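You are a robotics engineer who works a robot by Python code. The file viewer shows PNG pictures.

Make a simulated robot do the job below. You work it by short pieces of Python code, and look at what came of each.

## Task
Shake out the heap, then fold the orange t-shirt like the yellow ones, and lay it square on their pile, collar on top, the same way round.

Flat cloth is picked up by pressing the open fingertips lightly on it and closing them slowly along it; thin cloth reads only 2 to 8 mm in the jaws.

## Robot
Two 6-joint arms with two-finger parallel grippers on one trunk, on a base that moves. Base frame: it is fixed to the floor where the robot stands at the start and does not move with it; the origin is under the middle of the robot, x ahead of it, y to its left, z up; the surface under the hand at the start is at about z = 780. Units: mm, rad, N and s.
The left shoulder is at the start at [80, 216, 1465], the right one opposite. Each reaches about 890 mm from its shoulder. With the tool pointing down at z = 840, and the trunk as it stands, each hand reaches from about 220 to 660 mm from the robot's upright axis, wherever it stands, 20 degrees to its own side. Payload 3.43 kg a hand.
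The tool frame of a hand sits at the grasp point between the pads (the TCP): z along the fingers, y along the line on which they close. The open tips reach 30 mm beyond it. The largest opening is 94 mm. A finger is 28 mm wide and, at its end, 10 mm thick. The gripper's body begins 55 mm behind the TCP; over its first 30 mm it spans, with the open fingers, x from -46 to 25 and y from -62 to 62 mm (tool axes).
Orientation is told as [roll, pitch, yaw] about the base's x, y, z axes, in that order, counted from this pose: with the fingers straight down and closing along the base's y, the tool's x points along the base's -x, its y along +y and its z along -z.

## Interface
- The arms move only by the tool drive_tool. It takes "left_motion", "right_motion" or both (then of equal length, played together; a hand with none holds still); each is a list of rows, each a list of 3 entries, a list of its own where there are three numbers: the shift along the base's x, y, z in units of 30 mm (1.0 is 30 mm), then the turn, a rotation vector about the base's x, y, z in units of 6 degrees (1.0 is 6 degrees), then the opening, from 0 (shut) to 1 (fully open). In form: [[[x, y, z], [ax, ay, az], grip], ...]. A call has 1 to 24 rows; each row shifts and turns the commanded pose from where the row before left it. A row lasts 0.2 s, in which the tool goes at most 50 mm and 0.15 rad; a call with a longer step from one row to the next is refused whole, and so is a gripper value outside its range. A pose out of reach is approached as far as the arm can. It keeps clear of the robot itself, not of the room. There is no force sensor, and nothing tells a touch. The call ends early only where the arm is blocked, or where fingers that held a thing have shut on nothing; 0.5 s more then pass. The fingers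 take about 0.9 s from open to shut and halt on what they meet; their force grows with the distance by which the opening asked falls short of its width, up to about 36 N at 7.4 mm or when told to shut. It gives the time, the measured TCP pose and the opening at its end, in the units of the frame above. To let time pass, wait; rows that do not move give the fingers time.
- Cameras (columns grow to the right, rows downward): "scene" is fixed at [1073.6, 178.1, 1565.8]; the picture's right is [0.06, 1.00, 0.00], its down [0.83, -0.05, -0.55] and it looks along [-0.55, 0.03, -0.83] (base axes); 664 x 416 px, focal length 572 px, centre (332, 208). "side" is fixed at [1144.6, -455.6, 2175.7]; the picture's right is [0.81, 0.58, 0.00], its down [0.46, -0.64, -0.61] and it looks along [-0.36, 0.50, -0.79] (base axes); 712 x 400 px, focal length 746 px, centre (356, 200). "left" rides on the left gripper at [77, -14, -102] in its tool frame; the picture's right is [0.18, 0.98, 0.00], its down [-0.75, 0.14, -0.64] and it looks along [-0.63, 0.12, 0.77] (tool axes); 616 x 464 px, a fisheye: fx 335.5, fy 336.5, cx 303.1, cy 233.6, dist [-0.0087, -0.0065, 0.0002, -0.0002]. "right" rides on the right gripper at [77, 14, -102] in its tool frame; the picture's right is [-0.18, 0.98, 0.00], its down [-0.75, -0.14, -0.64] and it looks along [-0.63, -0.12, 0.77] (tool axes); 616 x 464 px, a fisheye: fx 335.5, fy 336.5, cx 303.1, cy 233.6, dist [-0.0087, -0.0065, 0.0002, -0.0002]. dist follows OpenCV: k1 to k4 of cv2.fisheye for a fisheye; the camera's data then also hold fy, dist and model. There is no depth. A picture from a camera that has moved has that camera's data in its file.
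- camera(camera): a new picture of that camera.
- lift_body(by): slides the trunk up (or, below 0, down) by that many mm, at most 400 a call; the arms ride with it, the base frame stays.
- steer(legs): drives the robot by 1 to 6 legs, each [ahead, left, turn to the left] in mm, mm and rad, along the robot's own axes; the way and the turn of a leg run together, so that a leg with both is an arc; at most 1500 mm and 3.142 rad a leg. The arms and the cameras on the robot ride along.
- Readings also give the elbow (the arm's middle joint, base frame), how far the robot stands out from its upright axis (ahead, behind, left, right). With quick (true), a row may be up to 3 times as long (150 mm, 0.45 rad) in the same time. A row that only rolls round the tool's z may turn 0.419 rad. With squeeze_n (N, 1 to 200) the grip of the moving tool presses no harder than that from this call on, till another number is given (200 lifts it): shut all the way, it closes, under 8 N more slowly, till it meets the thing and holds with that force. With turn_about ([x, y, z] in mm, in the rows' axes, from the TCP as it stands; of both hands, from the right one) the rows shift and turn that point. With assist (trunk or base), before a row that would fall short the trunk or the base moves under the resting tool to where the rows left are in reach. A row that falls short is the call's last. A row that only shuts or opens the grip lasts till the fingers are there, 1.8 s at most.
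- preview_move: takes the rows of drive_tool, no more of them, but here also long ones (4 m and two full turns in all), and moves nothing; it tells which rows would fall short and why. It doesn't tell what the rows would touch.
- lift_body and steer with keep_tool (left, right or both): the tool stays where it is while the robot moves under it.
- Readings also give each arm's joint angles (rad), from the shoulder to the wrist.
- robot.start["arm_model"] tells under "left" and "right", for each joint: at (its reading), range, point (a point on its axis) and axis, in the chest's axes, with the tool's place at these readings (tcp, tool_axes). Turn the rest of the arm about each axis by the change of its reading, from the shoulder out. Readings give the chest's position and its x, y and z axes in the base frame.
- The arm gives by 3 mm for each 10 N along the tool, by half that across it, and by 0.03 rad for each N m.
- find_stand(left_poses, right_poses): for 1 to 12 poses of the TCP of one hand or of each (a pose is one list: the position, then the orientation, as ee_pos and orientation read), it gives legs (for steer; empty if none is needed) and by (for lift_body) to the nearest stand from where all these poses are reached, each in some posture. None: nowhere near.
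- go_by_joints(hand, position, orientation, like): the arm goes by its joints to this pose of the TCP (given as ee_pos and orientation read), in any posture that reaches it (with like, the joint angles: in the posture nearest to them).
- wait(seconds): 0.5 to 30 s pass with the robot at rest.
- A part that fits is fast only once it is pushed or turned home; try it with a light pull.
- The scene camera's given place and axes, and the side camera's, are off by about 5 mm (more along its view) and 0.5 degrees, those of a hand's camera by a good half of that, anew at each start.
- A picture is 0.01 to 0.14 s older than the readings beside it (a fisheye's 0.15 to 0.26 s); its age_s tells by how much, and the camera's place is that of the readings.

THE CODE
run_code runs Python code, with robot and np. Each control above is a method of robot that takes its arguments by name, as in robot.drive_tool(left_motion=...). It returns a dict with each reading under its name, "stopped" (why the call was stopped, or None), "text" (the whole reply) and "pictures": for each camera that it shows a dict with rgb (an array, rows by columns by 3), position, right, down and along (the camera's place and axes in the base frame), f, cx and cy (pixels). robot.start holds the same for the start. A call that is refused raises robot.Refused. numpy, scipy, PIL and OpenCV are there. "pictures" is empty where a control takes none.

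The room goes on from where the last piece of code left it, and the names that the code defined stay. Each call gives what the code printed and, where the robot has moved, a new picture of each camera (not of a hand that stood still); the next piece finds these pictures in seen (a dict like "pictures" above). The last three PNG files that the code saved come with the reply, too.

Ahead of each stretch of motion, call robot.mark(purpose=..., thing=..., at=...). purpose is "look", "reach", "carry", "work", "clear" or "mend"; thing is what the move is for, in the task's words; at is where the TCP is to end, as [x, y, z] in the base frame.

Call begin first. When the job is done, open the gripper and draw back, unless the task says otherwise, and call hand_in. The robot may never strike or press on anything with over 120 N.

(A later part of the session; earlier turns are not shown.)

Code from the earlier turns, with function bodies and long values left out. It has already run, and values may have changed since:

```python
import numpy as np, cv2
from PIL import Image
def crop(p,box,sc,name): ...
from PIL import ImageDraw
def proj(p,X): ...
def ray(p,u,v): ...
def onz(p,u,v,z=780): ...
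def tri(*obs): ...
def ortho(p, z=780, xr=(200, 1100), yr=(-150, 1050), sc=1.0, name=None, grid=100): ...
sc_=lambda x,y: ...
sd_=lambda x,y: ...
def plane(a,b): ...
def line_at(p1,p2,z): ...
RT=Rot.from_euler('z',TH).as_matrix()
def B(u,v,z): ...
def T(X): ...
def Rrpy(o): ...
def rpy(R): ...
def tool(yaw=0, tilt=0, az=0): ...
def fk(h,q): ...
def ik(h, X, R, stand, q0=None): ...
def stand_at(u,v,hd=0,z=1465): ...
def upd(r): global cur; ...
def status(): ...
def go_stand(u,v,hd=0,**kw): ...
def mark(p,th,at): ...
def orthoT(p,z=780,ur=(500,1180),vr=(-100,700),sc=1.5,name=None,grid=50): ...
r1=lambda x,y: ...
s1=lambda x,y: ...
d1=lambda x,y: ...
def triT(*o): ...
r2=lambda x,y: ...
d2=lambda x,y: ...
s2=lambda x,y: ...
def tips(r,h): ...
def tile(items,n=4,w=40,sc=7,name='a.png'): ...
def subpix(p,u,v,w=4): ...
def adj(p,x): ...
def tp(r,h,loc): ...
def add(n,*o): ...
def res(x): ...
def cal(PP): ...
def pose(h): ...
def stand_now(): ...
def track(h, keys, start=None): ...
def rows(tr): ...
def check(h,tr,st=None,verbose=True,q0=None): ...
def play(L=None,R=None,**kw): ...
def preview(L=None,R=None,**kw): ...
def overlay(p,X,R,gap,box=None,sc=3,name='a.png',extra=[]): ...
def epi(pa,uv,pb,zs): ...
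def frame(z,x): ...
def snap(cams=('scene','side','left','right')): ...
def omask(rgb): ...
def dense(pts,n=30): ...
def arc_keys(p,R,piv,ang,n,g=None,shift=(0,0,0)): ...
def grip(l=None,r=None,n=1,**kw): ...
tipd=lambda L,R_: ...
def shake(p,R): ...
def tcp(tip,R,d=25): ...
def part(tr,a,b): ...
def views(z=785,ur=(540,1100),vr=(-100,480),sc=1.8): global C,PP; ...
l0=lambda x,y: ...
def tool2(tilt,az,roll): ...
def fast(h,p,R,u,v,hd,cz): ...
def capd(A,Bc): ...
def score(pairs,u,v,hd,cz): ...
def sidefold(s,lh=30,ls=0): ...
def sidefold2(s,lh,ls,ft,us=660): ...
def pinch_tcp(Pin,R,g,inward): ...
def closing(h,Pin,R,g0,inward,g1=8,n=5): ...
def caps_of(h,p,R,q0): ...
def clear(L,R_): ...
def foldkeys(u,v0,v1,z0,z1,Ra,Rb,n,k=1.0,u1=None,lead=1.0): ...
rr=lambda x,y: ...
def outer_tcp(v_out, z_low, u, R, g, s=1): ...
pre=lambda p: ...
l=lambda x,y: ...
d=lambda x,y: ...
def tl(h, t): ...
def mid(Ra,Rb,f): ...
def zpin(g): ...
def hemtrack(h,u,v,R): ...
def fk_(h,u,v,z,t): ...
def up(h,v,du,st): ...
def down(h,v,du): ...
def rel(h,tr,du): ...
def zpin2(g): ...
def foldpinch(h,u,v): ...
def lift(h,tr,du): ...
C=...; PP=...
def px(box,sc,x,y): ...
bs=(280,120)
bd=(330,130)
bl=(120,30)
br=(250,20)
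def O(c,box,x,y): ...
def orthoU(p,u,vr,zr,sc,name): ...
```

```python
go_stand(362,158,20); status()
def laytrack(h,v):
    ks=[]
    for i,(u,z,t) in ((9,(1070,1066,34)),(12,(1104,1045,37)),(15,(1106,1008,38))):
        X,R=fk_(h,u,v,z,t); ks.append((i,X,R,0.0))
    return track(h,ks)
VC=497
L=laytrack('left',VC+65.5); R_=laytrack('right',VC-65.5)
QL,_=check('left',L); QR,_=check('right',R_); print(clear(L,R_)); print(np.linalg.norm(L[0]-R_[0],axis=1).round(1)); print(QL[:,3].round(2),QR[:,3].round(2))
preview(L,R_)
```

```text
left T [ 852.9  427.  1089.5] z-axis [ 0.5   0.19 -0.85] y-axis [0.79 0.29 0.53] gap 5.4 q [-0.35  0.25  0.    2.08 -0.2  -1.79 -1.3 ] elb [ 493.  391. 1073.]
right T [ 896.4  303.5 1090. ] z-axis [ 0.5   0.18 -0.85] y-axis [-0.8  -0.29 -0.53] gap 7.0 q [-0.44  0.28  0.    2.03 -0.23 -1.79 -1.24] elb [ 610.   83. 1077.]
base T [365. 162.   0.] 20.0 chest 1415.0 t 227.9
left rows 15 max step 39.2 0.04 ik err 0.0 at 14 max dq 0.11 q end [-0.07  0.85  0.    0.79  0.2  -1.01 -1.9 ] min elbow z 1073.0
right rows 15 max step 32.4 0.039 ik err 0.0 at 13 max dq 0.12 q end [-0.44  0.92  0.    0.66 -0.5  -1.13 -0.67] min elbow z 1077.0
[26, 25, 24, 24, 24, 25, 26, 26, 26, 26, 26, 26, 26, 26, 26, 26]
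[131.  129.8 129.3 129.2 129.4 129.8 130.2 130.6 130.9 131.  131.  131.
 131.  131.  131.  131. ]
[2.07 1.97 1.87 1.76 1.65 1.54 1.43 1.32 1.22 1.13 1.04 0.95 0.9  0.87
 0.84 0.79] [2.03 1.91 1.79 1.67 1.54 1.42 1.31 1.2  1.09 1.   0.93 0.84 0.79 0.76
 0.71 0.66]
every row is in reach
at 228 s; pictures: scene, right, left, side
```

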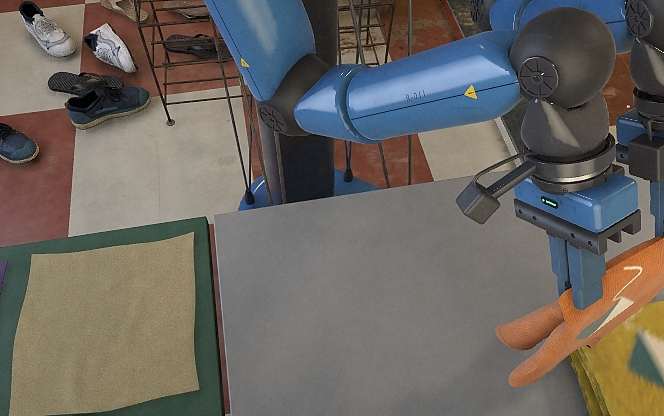

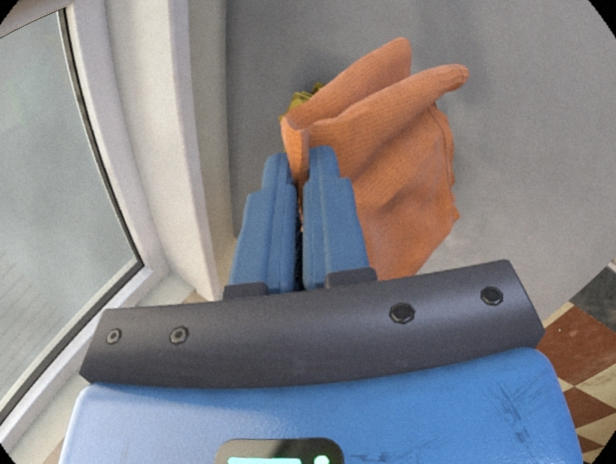

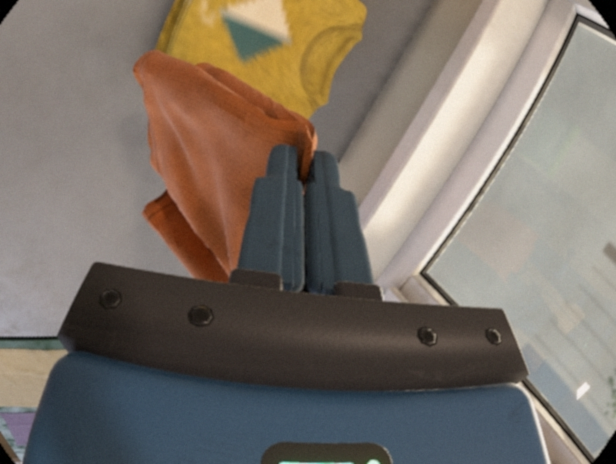

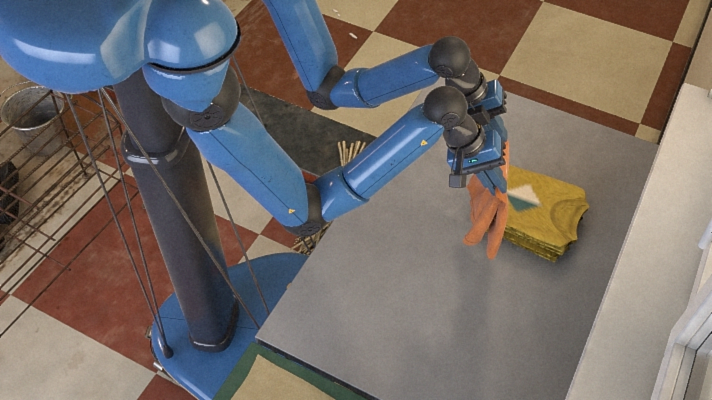

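```python
def laytrack(h,v):
    p,R0_=pose(h); X1,R1=fk_(h,1070,v,1068,34); ks=[(2,p+0.08*(X1-p),mid(R0_,R1,0.08),0.0),(12,X1,R1,0.0)]
    for i,(u,z,t) in ((16,(1104,1046,37)),(20,(1106,1008,38))):
        X,R=fk_(h,u,v,z,t); ks.append((i,X,R,0.0))
    return track(h,ks)
L=laytrack('left',VC+65.5); R_=laytrack('right',VC-65.5)
check('left',L); check('right',R_); print(np.linalg.norm(L[0]-R_[0],axis=1).round(1))
txt=robot.preview_move(left_motion=rows(L),right_motion=rows(R_))['text']; print(txt)
if 'every row is in reach' in txt:
    play(L,R_); status()
    PP=snap(); C=cal(PP); crop(PP['side'],(450,110,680,320),4,'a.png'); crop(PP['left'],(100,0,400,300),3,'b.png'); crop(PP['right'],(230,0,530,300),3,'c.png')
```

```text
left rows 20 max step 28.0 0.033 ik err 0.0 at 1 max dq 0.11 q end [-0.07  0.85  0.    0.79  0.2  -1.01 -1.9 ] min elbow z 1073.0
right rows 20 max step 23.4 0.032 ik err 0.0 at 1 max dq 0.12 q end [-0.44  0.92  0.    0.66 -0.5  -1.13 -0.67] min elbow z 1077.0
[131.  130.7 130.4 130.  129.7 129.4 129.2 129.3 129.6 130.  130.5 130.9
 131.  131.  131.  131.  131.  131.  131.  131.  131. ]
every row is in reach
left off [-1.  -0.2  0.2] 0.1
right off [ 0.2 -0.5  1.4] 0.2
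left T [1086.6  562.3 1031.8] z-axis [ 0.62  0.   -0.79] y-axis [ 0.79 -0.    0.62] gap 5.4 q [-0.07  0.85  0.    0.8   0.2  -1.02 -1.9 ] elb [ 652.  474. 1204.]
right T [1087.8  431.  1033. ] z-axis [ 0.61  0.   -0.79] y-axis [-0.79  0.   -0.61] gap 7.0 q [-0.44  0.93  0.    0.66 -0.5  -1.13 -0.68] elb [ 736.  206. 1227.]
base T [365. 162.   0.] 20.0 chest 1415.1 t 234.6
at 235 s; pictures: scene, right, left, side, a.png, b.png, c.png
```

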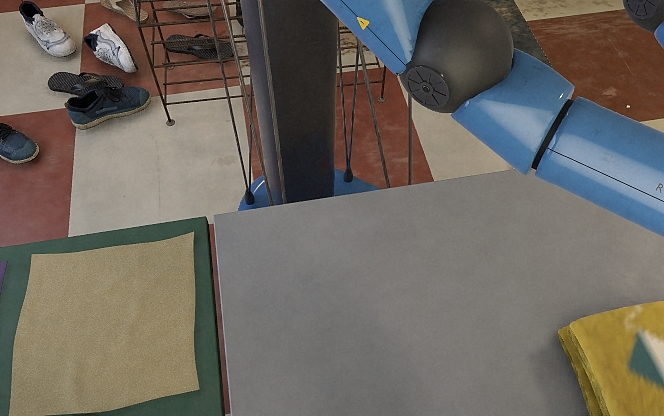

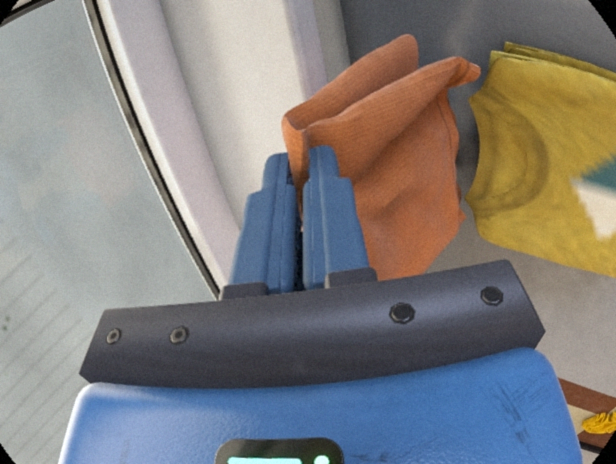

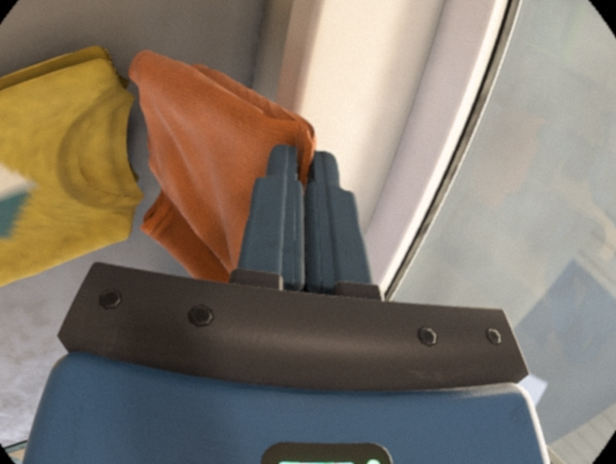

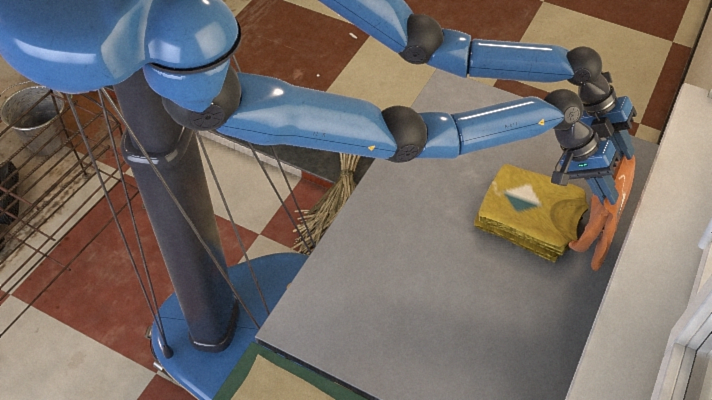

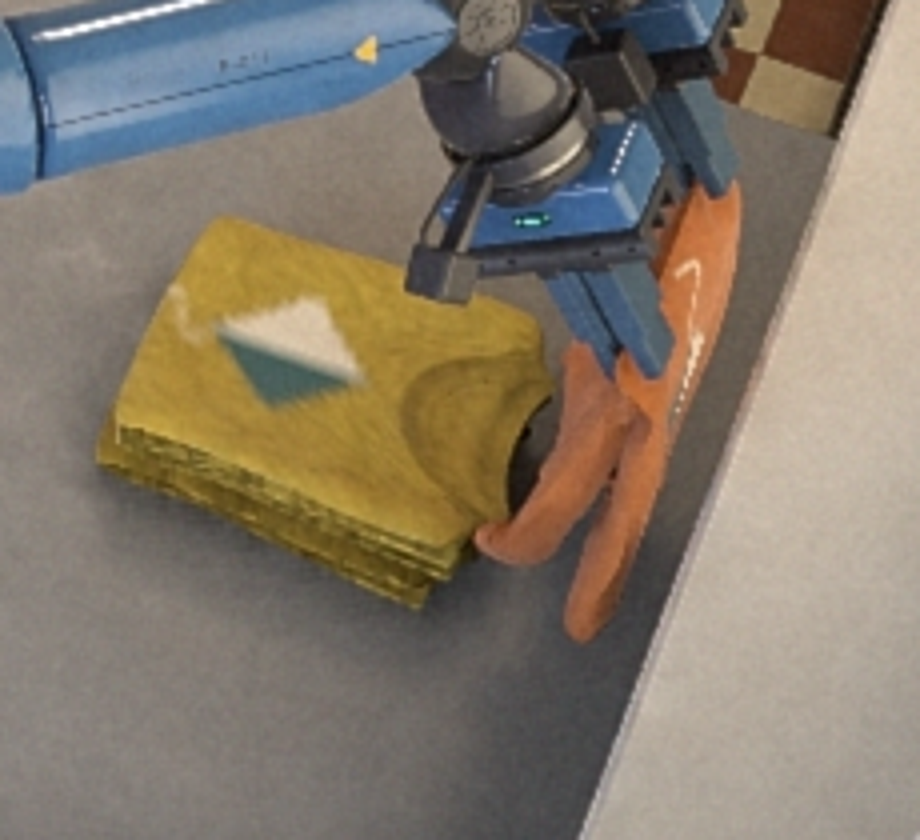

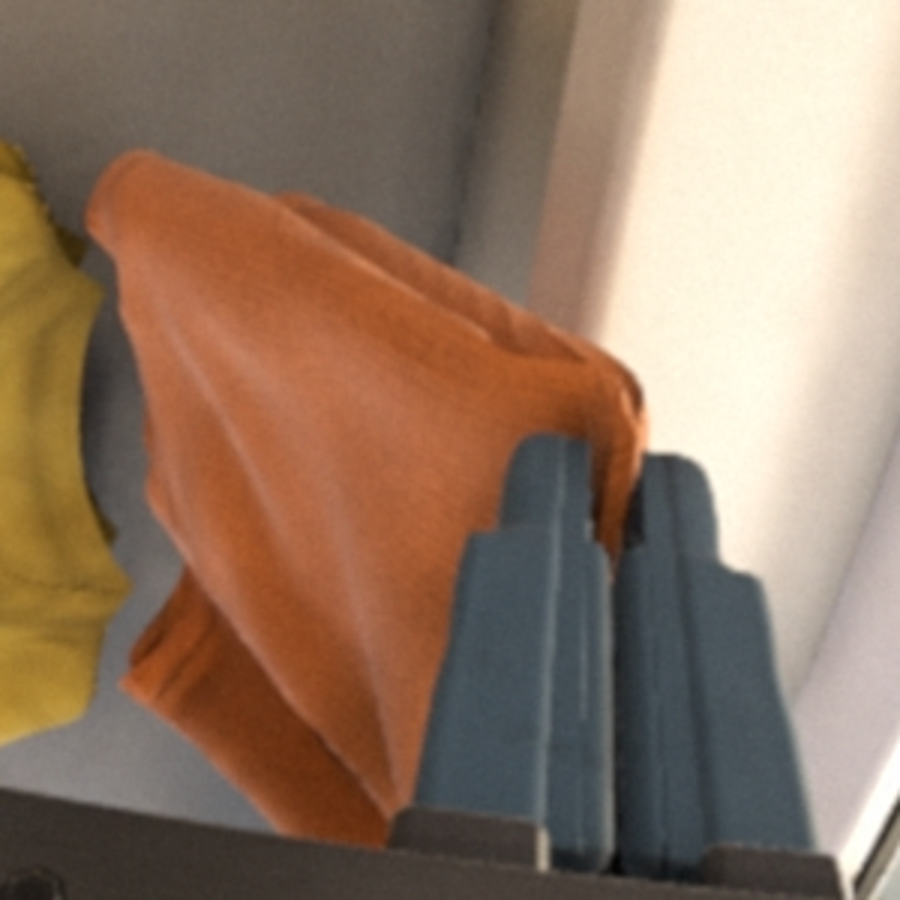

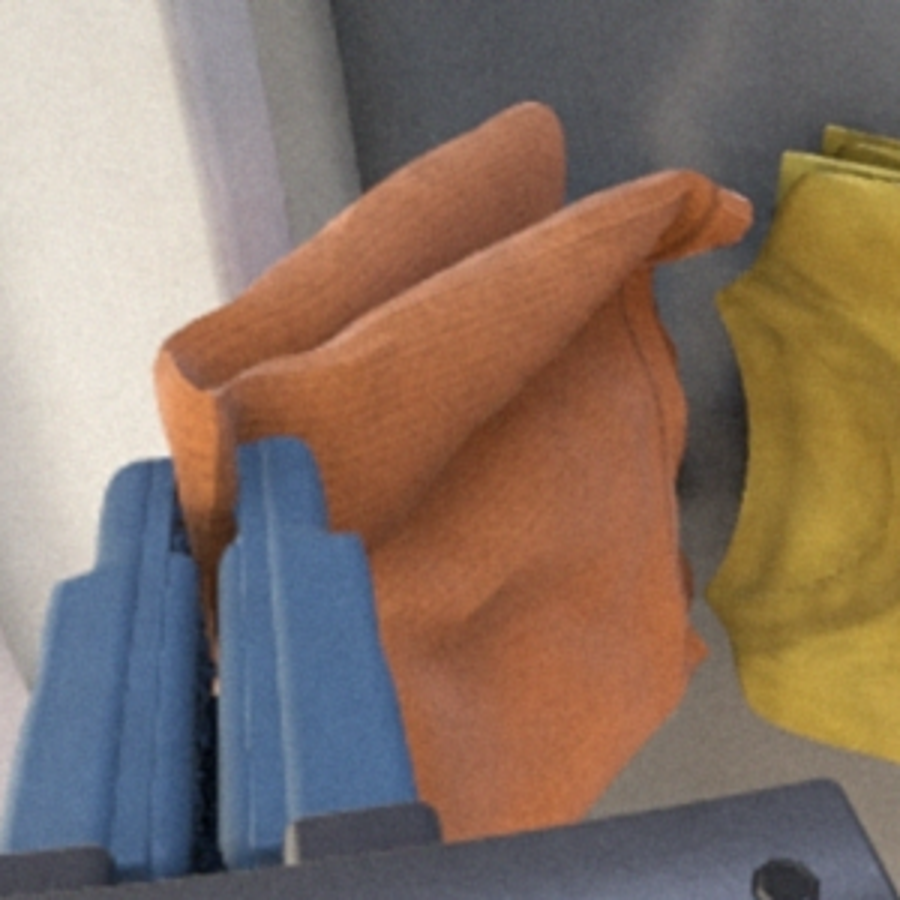

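```python
def Os(x,y): return (C['side'],450+x/4,110+y/4)
def Ol(x,y): return (C['left'],100+x/3,y/3)
def Or(x,y): return (C['right'],230+x/3,y/3)
print('R hem corner',triT(Os(478,540),Or(751,215),Ol(122,685)))
print('R hem knee',triT(Os(530,562),Or(690,172)))
print('L hem corner',triT(Or(708,652),Ol(87,215)))
print('R shoulder',triT(Os(583,640),Or(535,103)))
print('pile tipR',triT(Or(717,297),Ol(130,587)))
print('pile tipL',triT(Or(707,594),Ol(103,292),Os(555,390)))
print('pile shR',triT(Or(783,152),Ol(88,715),Os(452,548)))
print('pile shR low',triT(Or(826,126),Os(420,606)))
```

```text
R hem corner (array([1064.5,  420.5,  840.2]), array([1.6, 2.7, 1.9]))
R hem knee (array([1087.3,  417. ,  835.6]), array([7.7, 7.7]))
L hem corner (array([1068.6,  571.1,  830.4]), array([0.7, 0.7]))
R shoulder (array([1133.3,  401.6,  813.1]), array([2., 2.]))
pile tipR (array([1074.7,  449.7,  830.7]), array([0.9, 0.9]))
pile tipL (array([1072.2,  548.1,  829.2]), array([1.5, 1.6, 1.2]))
pile shR (array([1053.9,  407.2,  837.1]), array([2.2, 1.3, 1.7]))
pile shR low (array([1049.3,  404.4,  783.2]), array([0.5, 0.5]))
at 235 s; pictures: none, as the robot has not moved
```

```python
def seg(h,v,keys,start=None,du=0):
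    ks=[]
    for i,(u,z,t) in keys:
        X,R=fk_(h,u+du,v,z,t); ks.append((i,X,R,0.0))
    return track(h,ks,start=start)
keys=((3,(1120,1014,41)),(6,(1123,998,43)))
L1=seg('left',VC+65.5,keys,(L[0][-1],L[1][-1])); R1=seg('right',VC-65.5,keys,(R_[0][-1],R_[1][-1]))
check('left',L1); check('right',R1)
txt=robot.preview_move(left_motion=rows(L1),right_motion=rows(R1))['text']; print(txt)
if 'every row is in reach' in txt:
    play(L1,R1); L,R_=L1,R1; status()
    PP=snap(); C=cal(PP); crop(PP['side'],(450,110,680,320),4,'a.png'); crop(PP['left'],(100,0,400,300),3,'b.png'); crop(PP['right'],(230,0,530,300),3,'c.png')
```

```text
left rows 6 max step 8.4 0.017 ik err 0.0 at 6 max dq 0.04 q end [-0.07  0.88  0.    0.67  0.26 -0.84 -1.95] min elbow z 1207.0
right rows 6 max step 8.4 0.017 ik err 0.0 at 1 max dq 0.05 q end [-0.43  0.97  0.    0.49 -0.62 -0.98 -0.56] min elbow z 1229.0
every row is in reach
left off [-0.1 -0.3  1.1] 0.1
right off [-0.3  0.2  1.3] 0.3
left T [1102.4  562.2 1021. ] z-axis [ 0.68 -0.   -0.73] y-axis [0.73 0.   0.68] gap 5.3 q [-0.07  0.87  0.    0.69  0.26 -0.85 -1.95] elb [ 658.  475. 1211.]
right T [1102.3  431.7 1021.2] z-axis [ 0.68 -0.   -0.73] y-axis [-0.73 -0.   -0.68] gap 7.0 q [-0.44  0.97  0.    0.5  -0.61 -0.98 -0.57] elb [ 741.  211. 1241.]
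base T [365. 162.   0.] 20.0 chest 1415.1 t 238.0
at 238 s; pictures: scene, right, left, side, a.png, b.png, c.png
```

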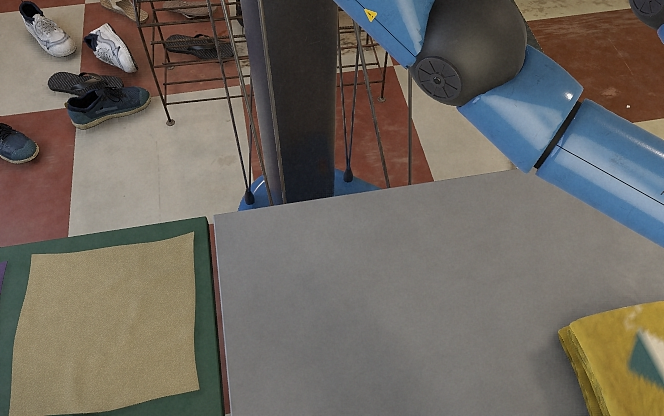

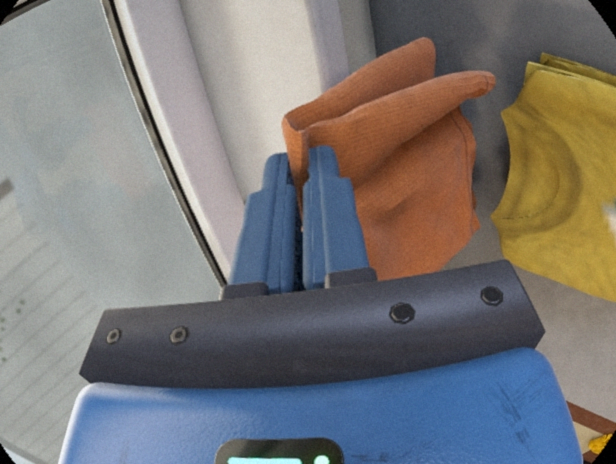

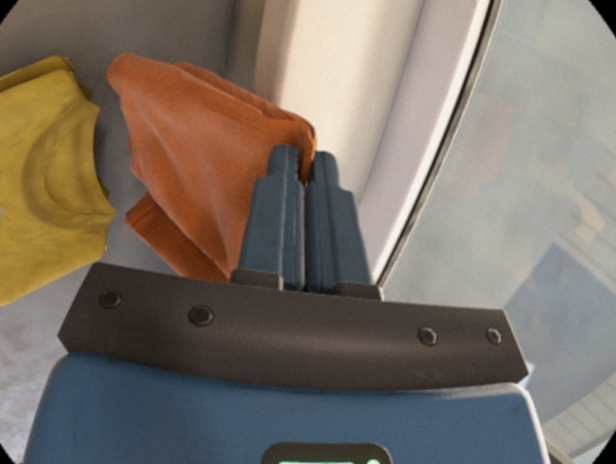

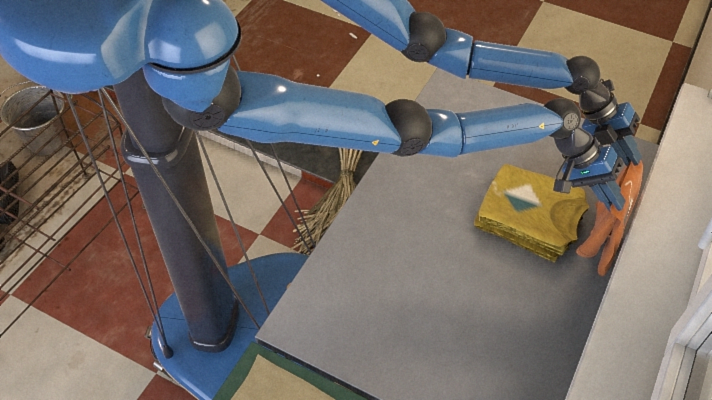

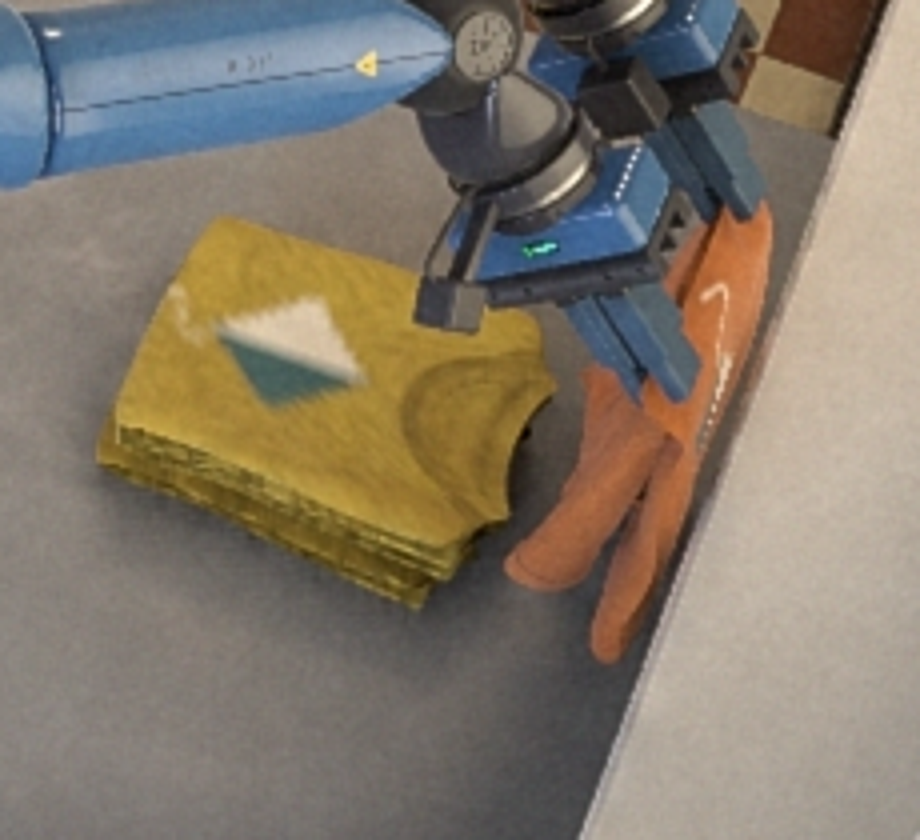

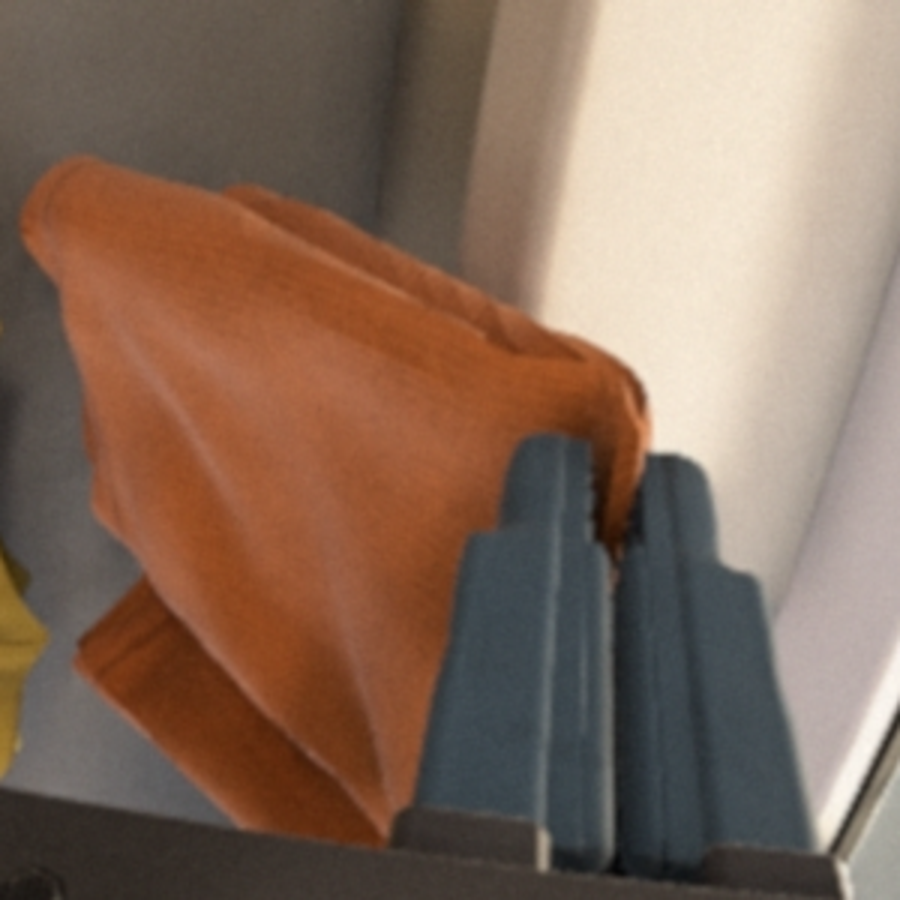

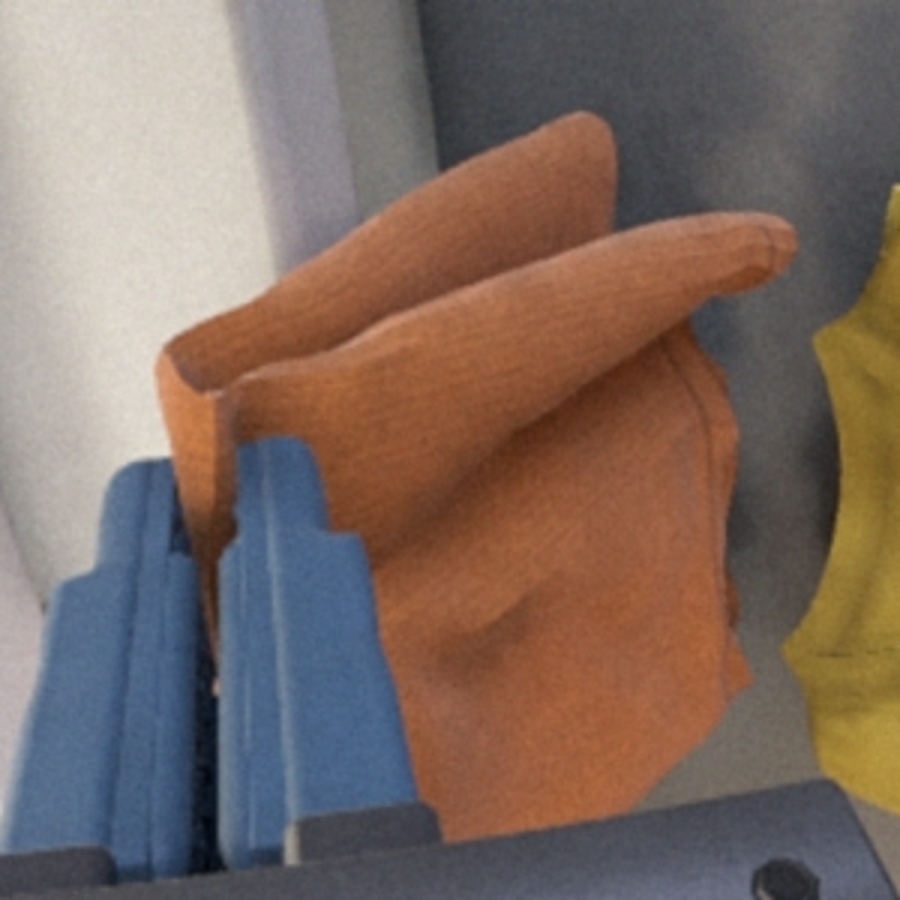

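```python
keys=((2,(1112,998,43)),(7,(1040,997,43)),(10,(995,986,44)),(13,(958,962,46)))
L1=seg('left',VC+65.5,keys,(L[0][-1],L[1][-1])); R1=seg('right',VC-65.5,keys,(R_[0][-1],R_[1][-1]))
check('left',L1); check('right',R1); print(clear(L1,R1))
txt=robot.preview_move(left_motion=rows(L1),right_motion=rows(R1))['text']; print(txt)
if 'every row is in reach' in txt:
    play(L1,R1); L,R_=L1,R1; status()
    PP=snap(); C=cal(PP); crop(PP['side'],(450,110,680,320),4,'a.png'); crop(PP['left'],(170,0,470,300),3,'b.png'); crop(PP['right'],(140,0,440,300),3,'c.png')
```

```text
left rows 13 max step 16.6 0.012 ik err 0.0 at 13 max dq 0.1 q end [ 0.04  0.29  0.    1.54  0.31 -1.09 -1.99] min elbow z 1078.0
right rows 13 max step 16.6 0.012 ik err 0.0 at 4 max dq 0.1 q end [-0.67  0.49  0.    1.23 -0.69 -1.3  -0.51] min elbow z 1113.0
[26, 26, 26, 26, 25, 25, 25, 24, 24, 24, 23, 23, 22, 22]
every row is in reach
left off [-0.9 -0.5  1.7] 0.3
right off [-0.4 -0.3  1.2] 0.3
left T [935.5 562.  984.5] z-axis [ 0.72 -0.   -0.7 ] y-axis [0.7  0.   0.72] gap 5.3 q [ 0.04  0.29  0.    1.55  0.31 -1.1  -1.98] elb [ 496.  444. 1078.]
right T [936.  431.2 984. ] z-axis [ 0.72  0.01 -0.69] y-axis [-0.69 -0.   -0.72] gap 6.9 q [-0.67  0.49  0.    1.24 -0.68 -1.3  -0.52] elb [ 620.  158. 1112.]
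base T [364. 162.   0.] 20.0 chest 1415.1 t 241.4
at 241 s; pictures: scene, right, left, side, a.png, b.png, c.png
```

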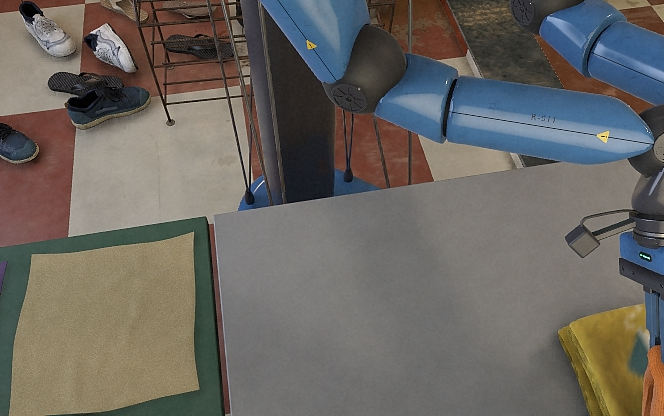

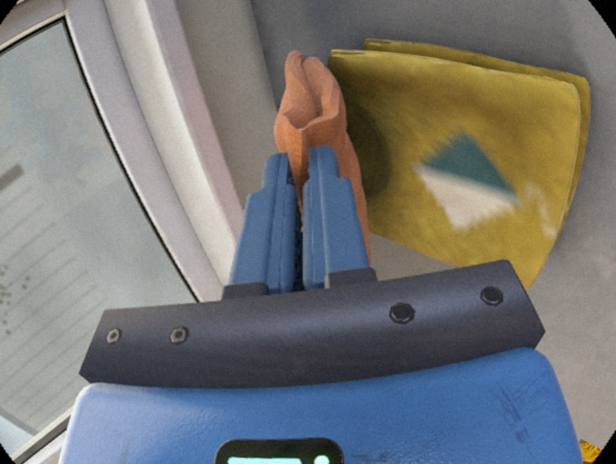

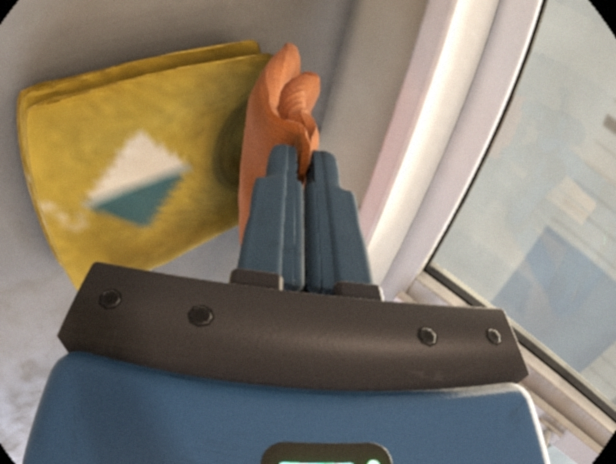

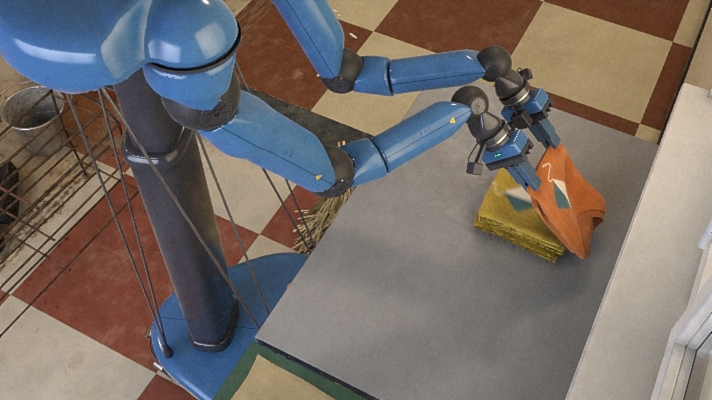

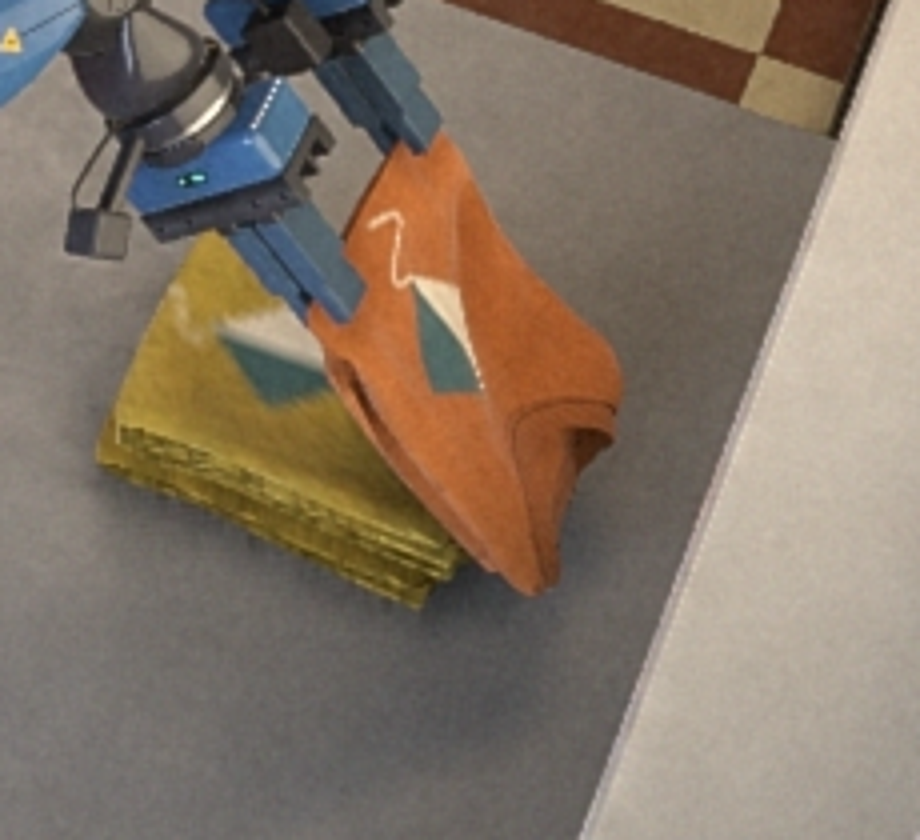

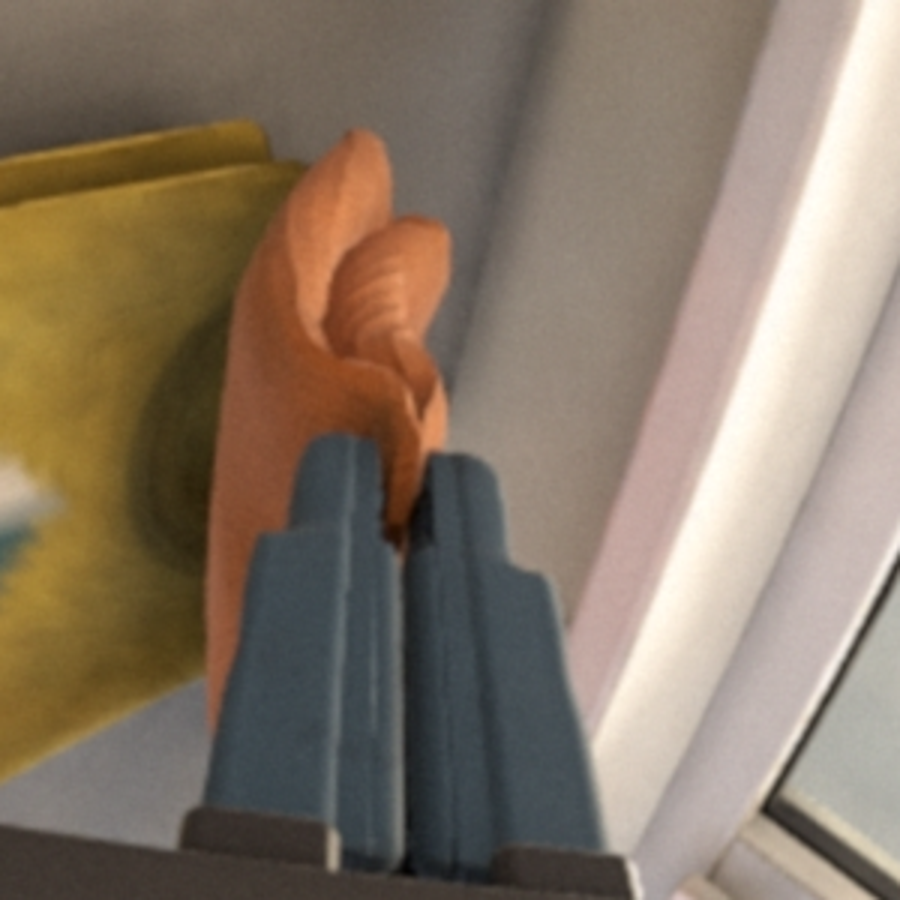

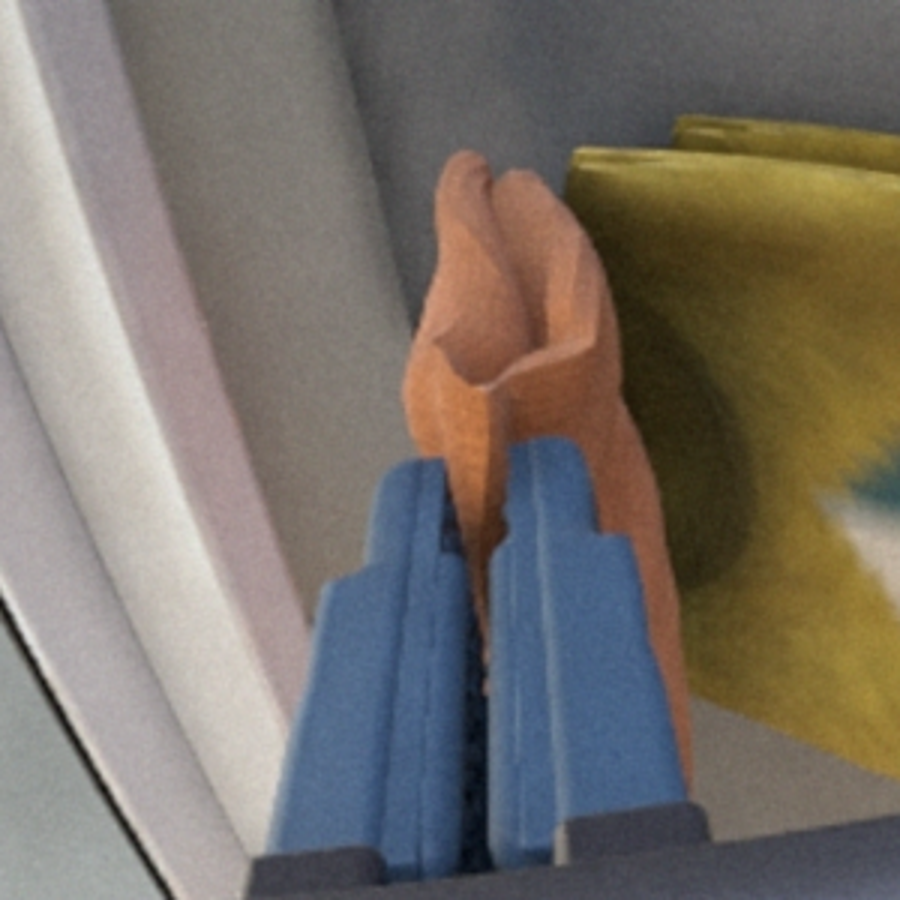

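```python
keys=((3,(926,931,49)),(6,(898,894,52)),(9,(882,862,55)))
L1=seg('left',VC+65.5,keys,(L[0][-1],L[1][-1])); R1=seg('right',VC-65.5,keys,(R_[0][-1],R_[1][-1]))
check('left',L1); check('right',R1); print(clear(L1,R1))
txt=robot.preview_move(left_motion=rows(L1),right_motion=rows(R1))['text']; print(txt)
if 'every row is in reach' in txt:
    play(L1,R1); L,R_=L1,R1; status()
    PP=snap(); C=cal(PP); orthoT(C['side'],z=852,ur=(800,1130),vr=(350,640),sc=3,name='a.png'); crop(PP['left'],(170,0,520,300),3,'b.png'); crop(PP['right'],(90,0,440,300),3,'c.png')
```

```text
left rows 9 max step 16.6 0.017 ik err 0.0 at 0 max dq 0.06 q end [ 0.14  0.04  0.    1.47  0.63 -0.71 -2.37] min elbow z 1055.0
right rows 9 max step 16.6 0.017 ik err 0.0 at 0 max dq 0.06 q end [-0.85  0.4   0.    0.98 -0.99 -1.15 -0.05] min elbow z 1094.0
[22, 21, 21, 20, 20, 19, 19, 19, 18, 18]
every row is in reach
left off [-0.7 -0.7  1. ] 0.1
right off [-0.3 -0.4  1.2] 0.4
left T [856.7 561.8 880.2] z-axis [ 0.82  0.   -0.57] y-axis [ 0.57 -0.    0.82] gap 5.2 q [ 0.14  0.03  0.    1.48  0.63 -0.71 -2.37] elb [ 410.  414. 1054.]
right T [857.1 431.1 880.4] z-axis [ 0.82  0.01 -0.57] y-axis [-0.57 -0.   -0.82] gap 6.9 q [-0.85  0.39  0.    0.99 -0.98 -1.15 -0.06] elb [ 577.  146. 1094.]
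base T [365. 162.   0.] 20.0 chest 1415.1 t 245.0
at 245 s; pictures: scene, right, left, side, a.png, b.png, c.png
```

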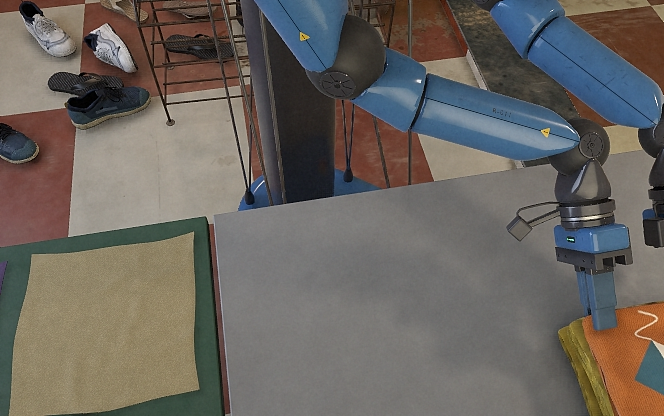

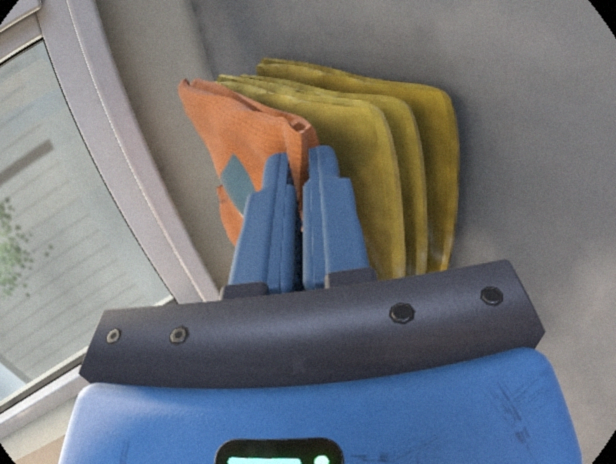

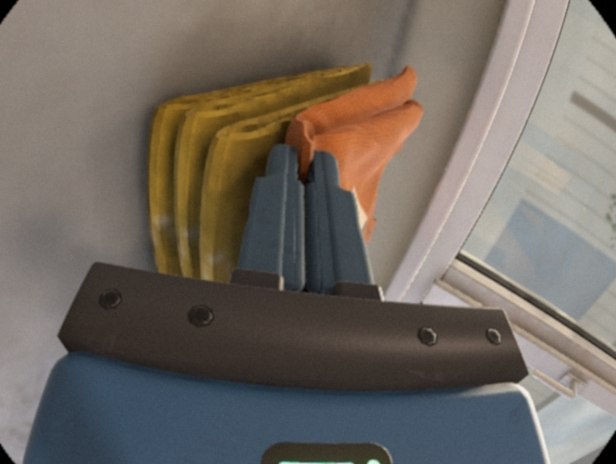

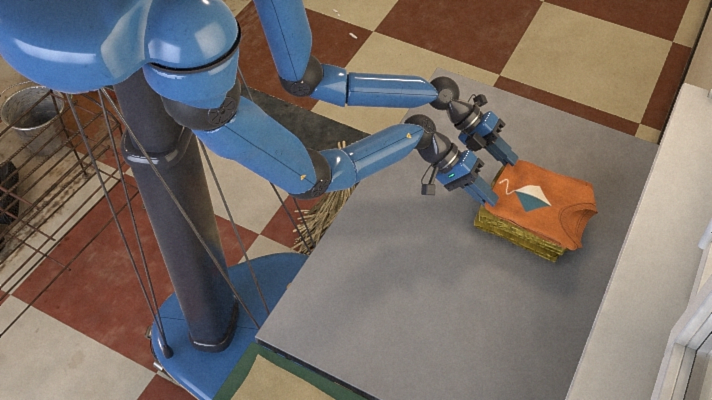

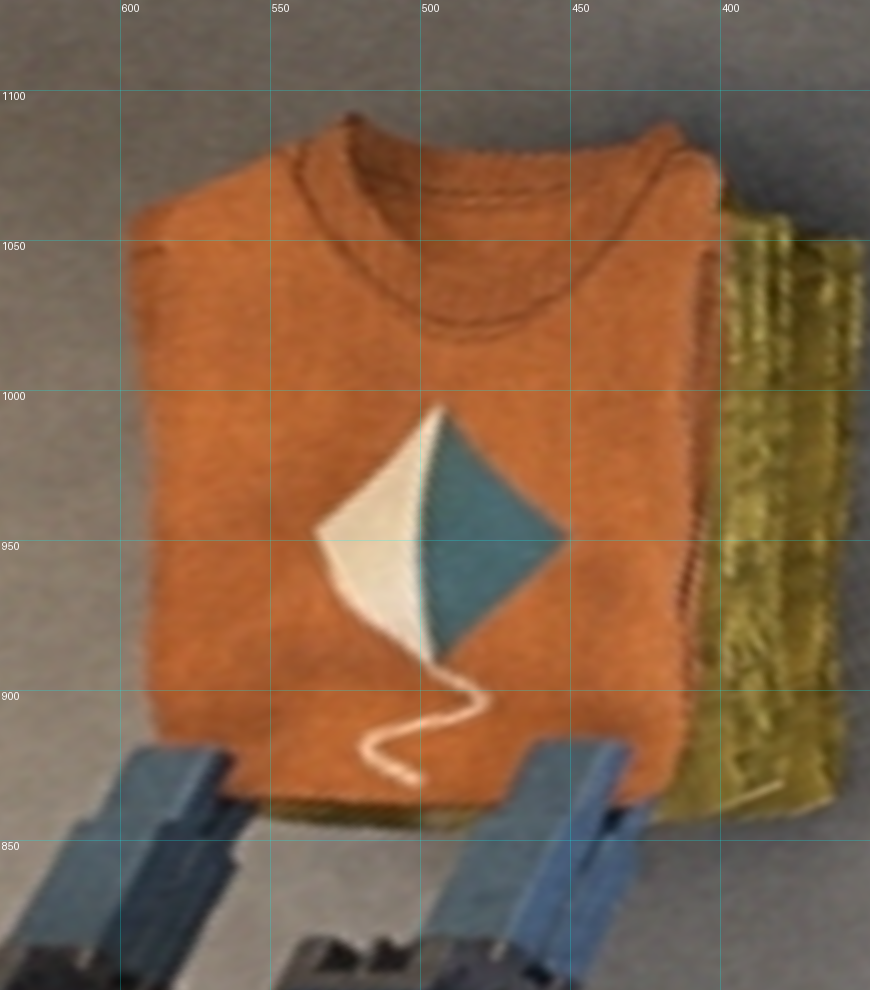

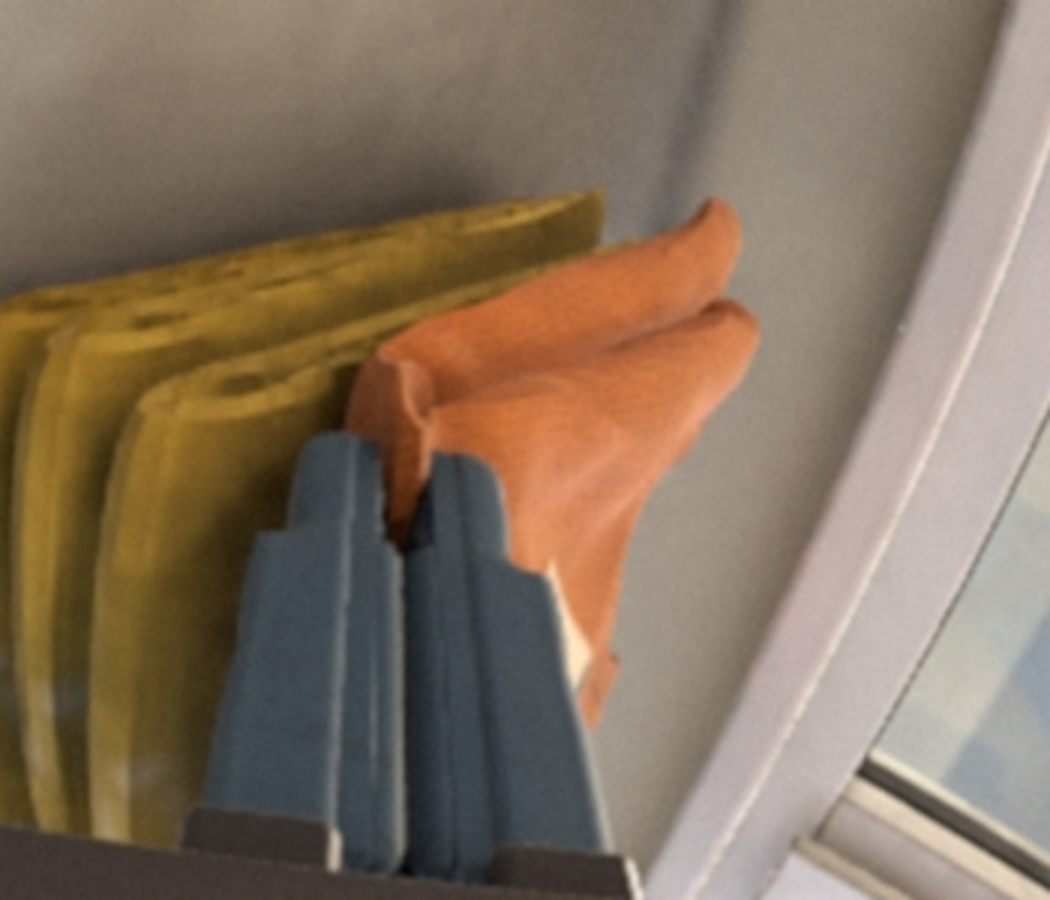

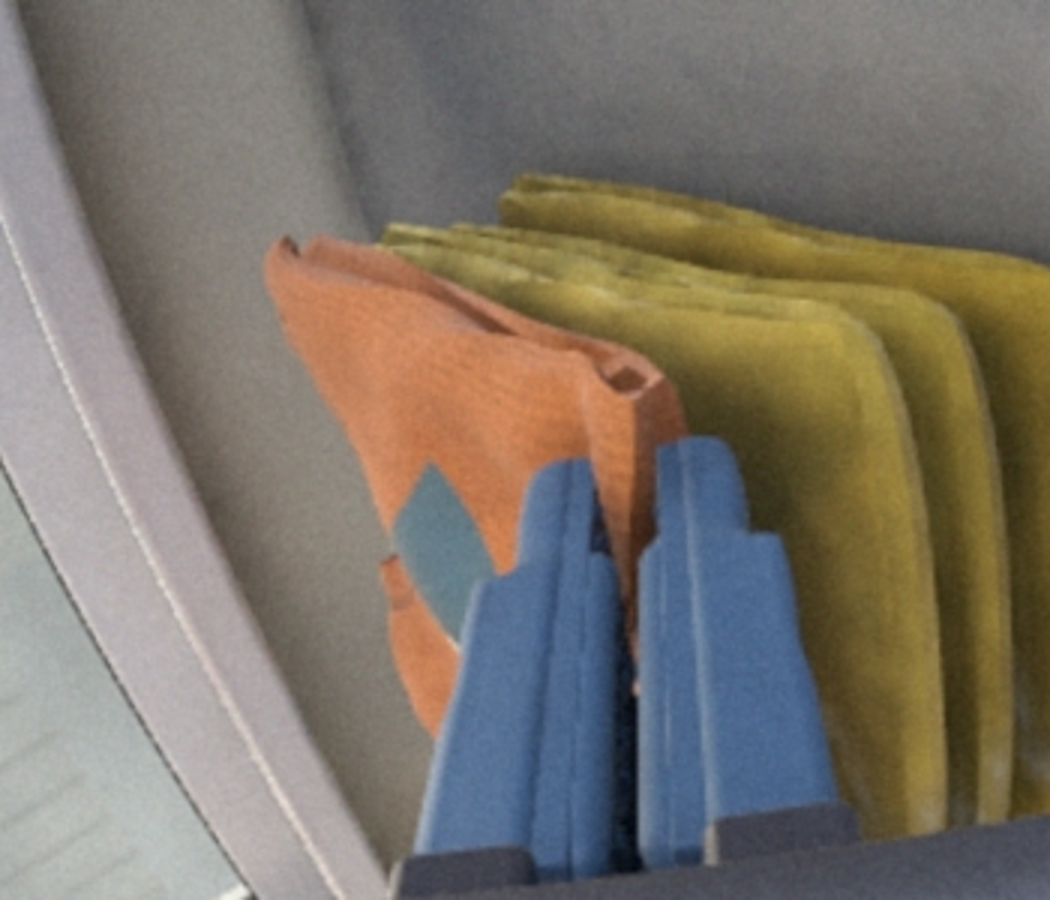

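```python
keys=((2,(874,857,56)),(4,(867,853,57)))
L1=seg('left',VC+65.5,keys,(L[0][-1],L[1][-1])); R1=seg('right',VC-65.5,keys,(R_[0][-1],R_[1][-1]))
check('left',L1); check('right',R1); print(clear(L1,R1))
txt=robot.preview_move(left_motion=rows(L1),right_motion=rows(R1))['text']; print(txt)
if 'every row is in reach' in txt:
    play(L1,R1); L,R_=L1,R1; status()
    PP=snap(); C=cal(PP); orthoT(C['side'],z=852,ur=(800,1130),vr=(350,640),sc=3,name='a.png'); crop(PP['left'],(130,0,480,300),3,'b.png'); crop(PP['right'],(130,0,480,300),3,'c.png')
```

```text
left rows 4 max step 5.1 0.009 ik err 0.0 at 0 max dq 0.03 q end [ 0.16 -0.    0.    1.46  0.73 -0.67 -2.48] min elbow z 1053.0
right rows 4 max step 5.1 0.009 ik err 0.0 at 3 max dq 0.02 q end [-0.89  0.39  0.    0.93 -1.04 -1.16  0.03] min elbow z 1094.0
[18, 18, 17, 17, 16]
every row is in reach
left off [-0.3 -0.7  1.8] 0.1
right off [-0.  -0.2  1.7] 0.2
left T [841.5 561.8 871.1] z-axis [ 0.84 -0.   -0.54] y-axis [ 0.54 -0.    0.84] gap 5.2 q [ 0.17 -0.01  0.    1.48  0.72 -0.67 -2.47] elb [ 398.  409. 1053.]
right T [841.8 431.3 871. ] z-axis [ 0.84  0.   -0.55] y-axis [-0.55 -0.   -0.84] gap 6.9 q [-0.89  0.39  0.    0.95 -1.04 -1.16  0.02] elb [ 570.  148. 1094.]
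base T [365. 162.   0.] 20.0 chest 1415.1 t 250.0
at 250 s; pictures: scene, right, left, side, a.png, b.png, c.png
```

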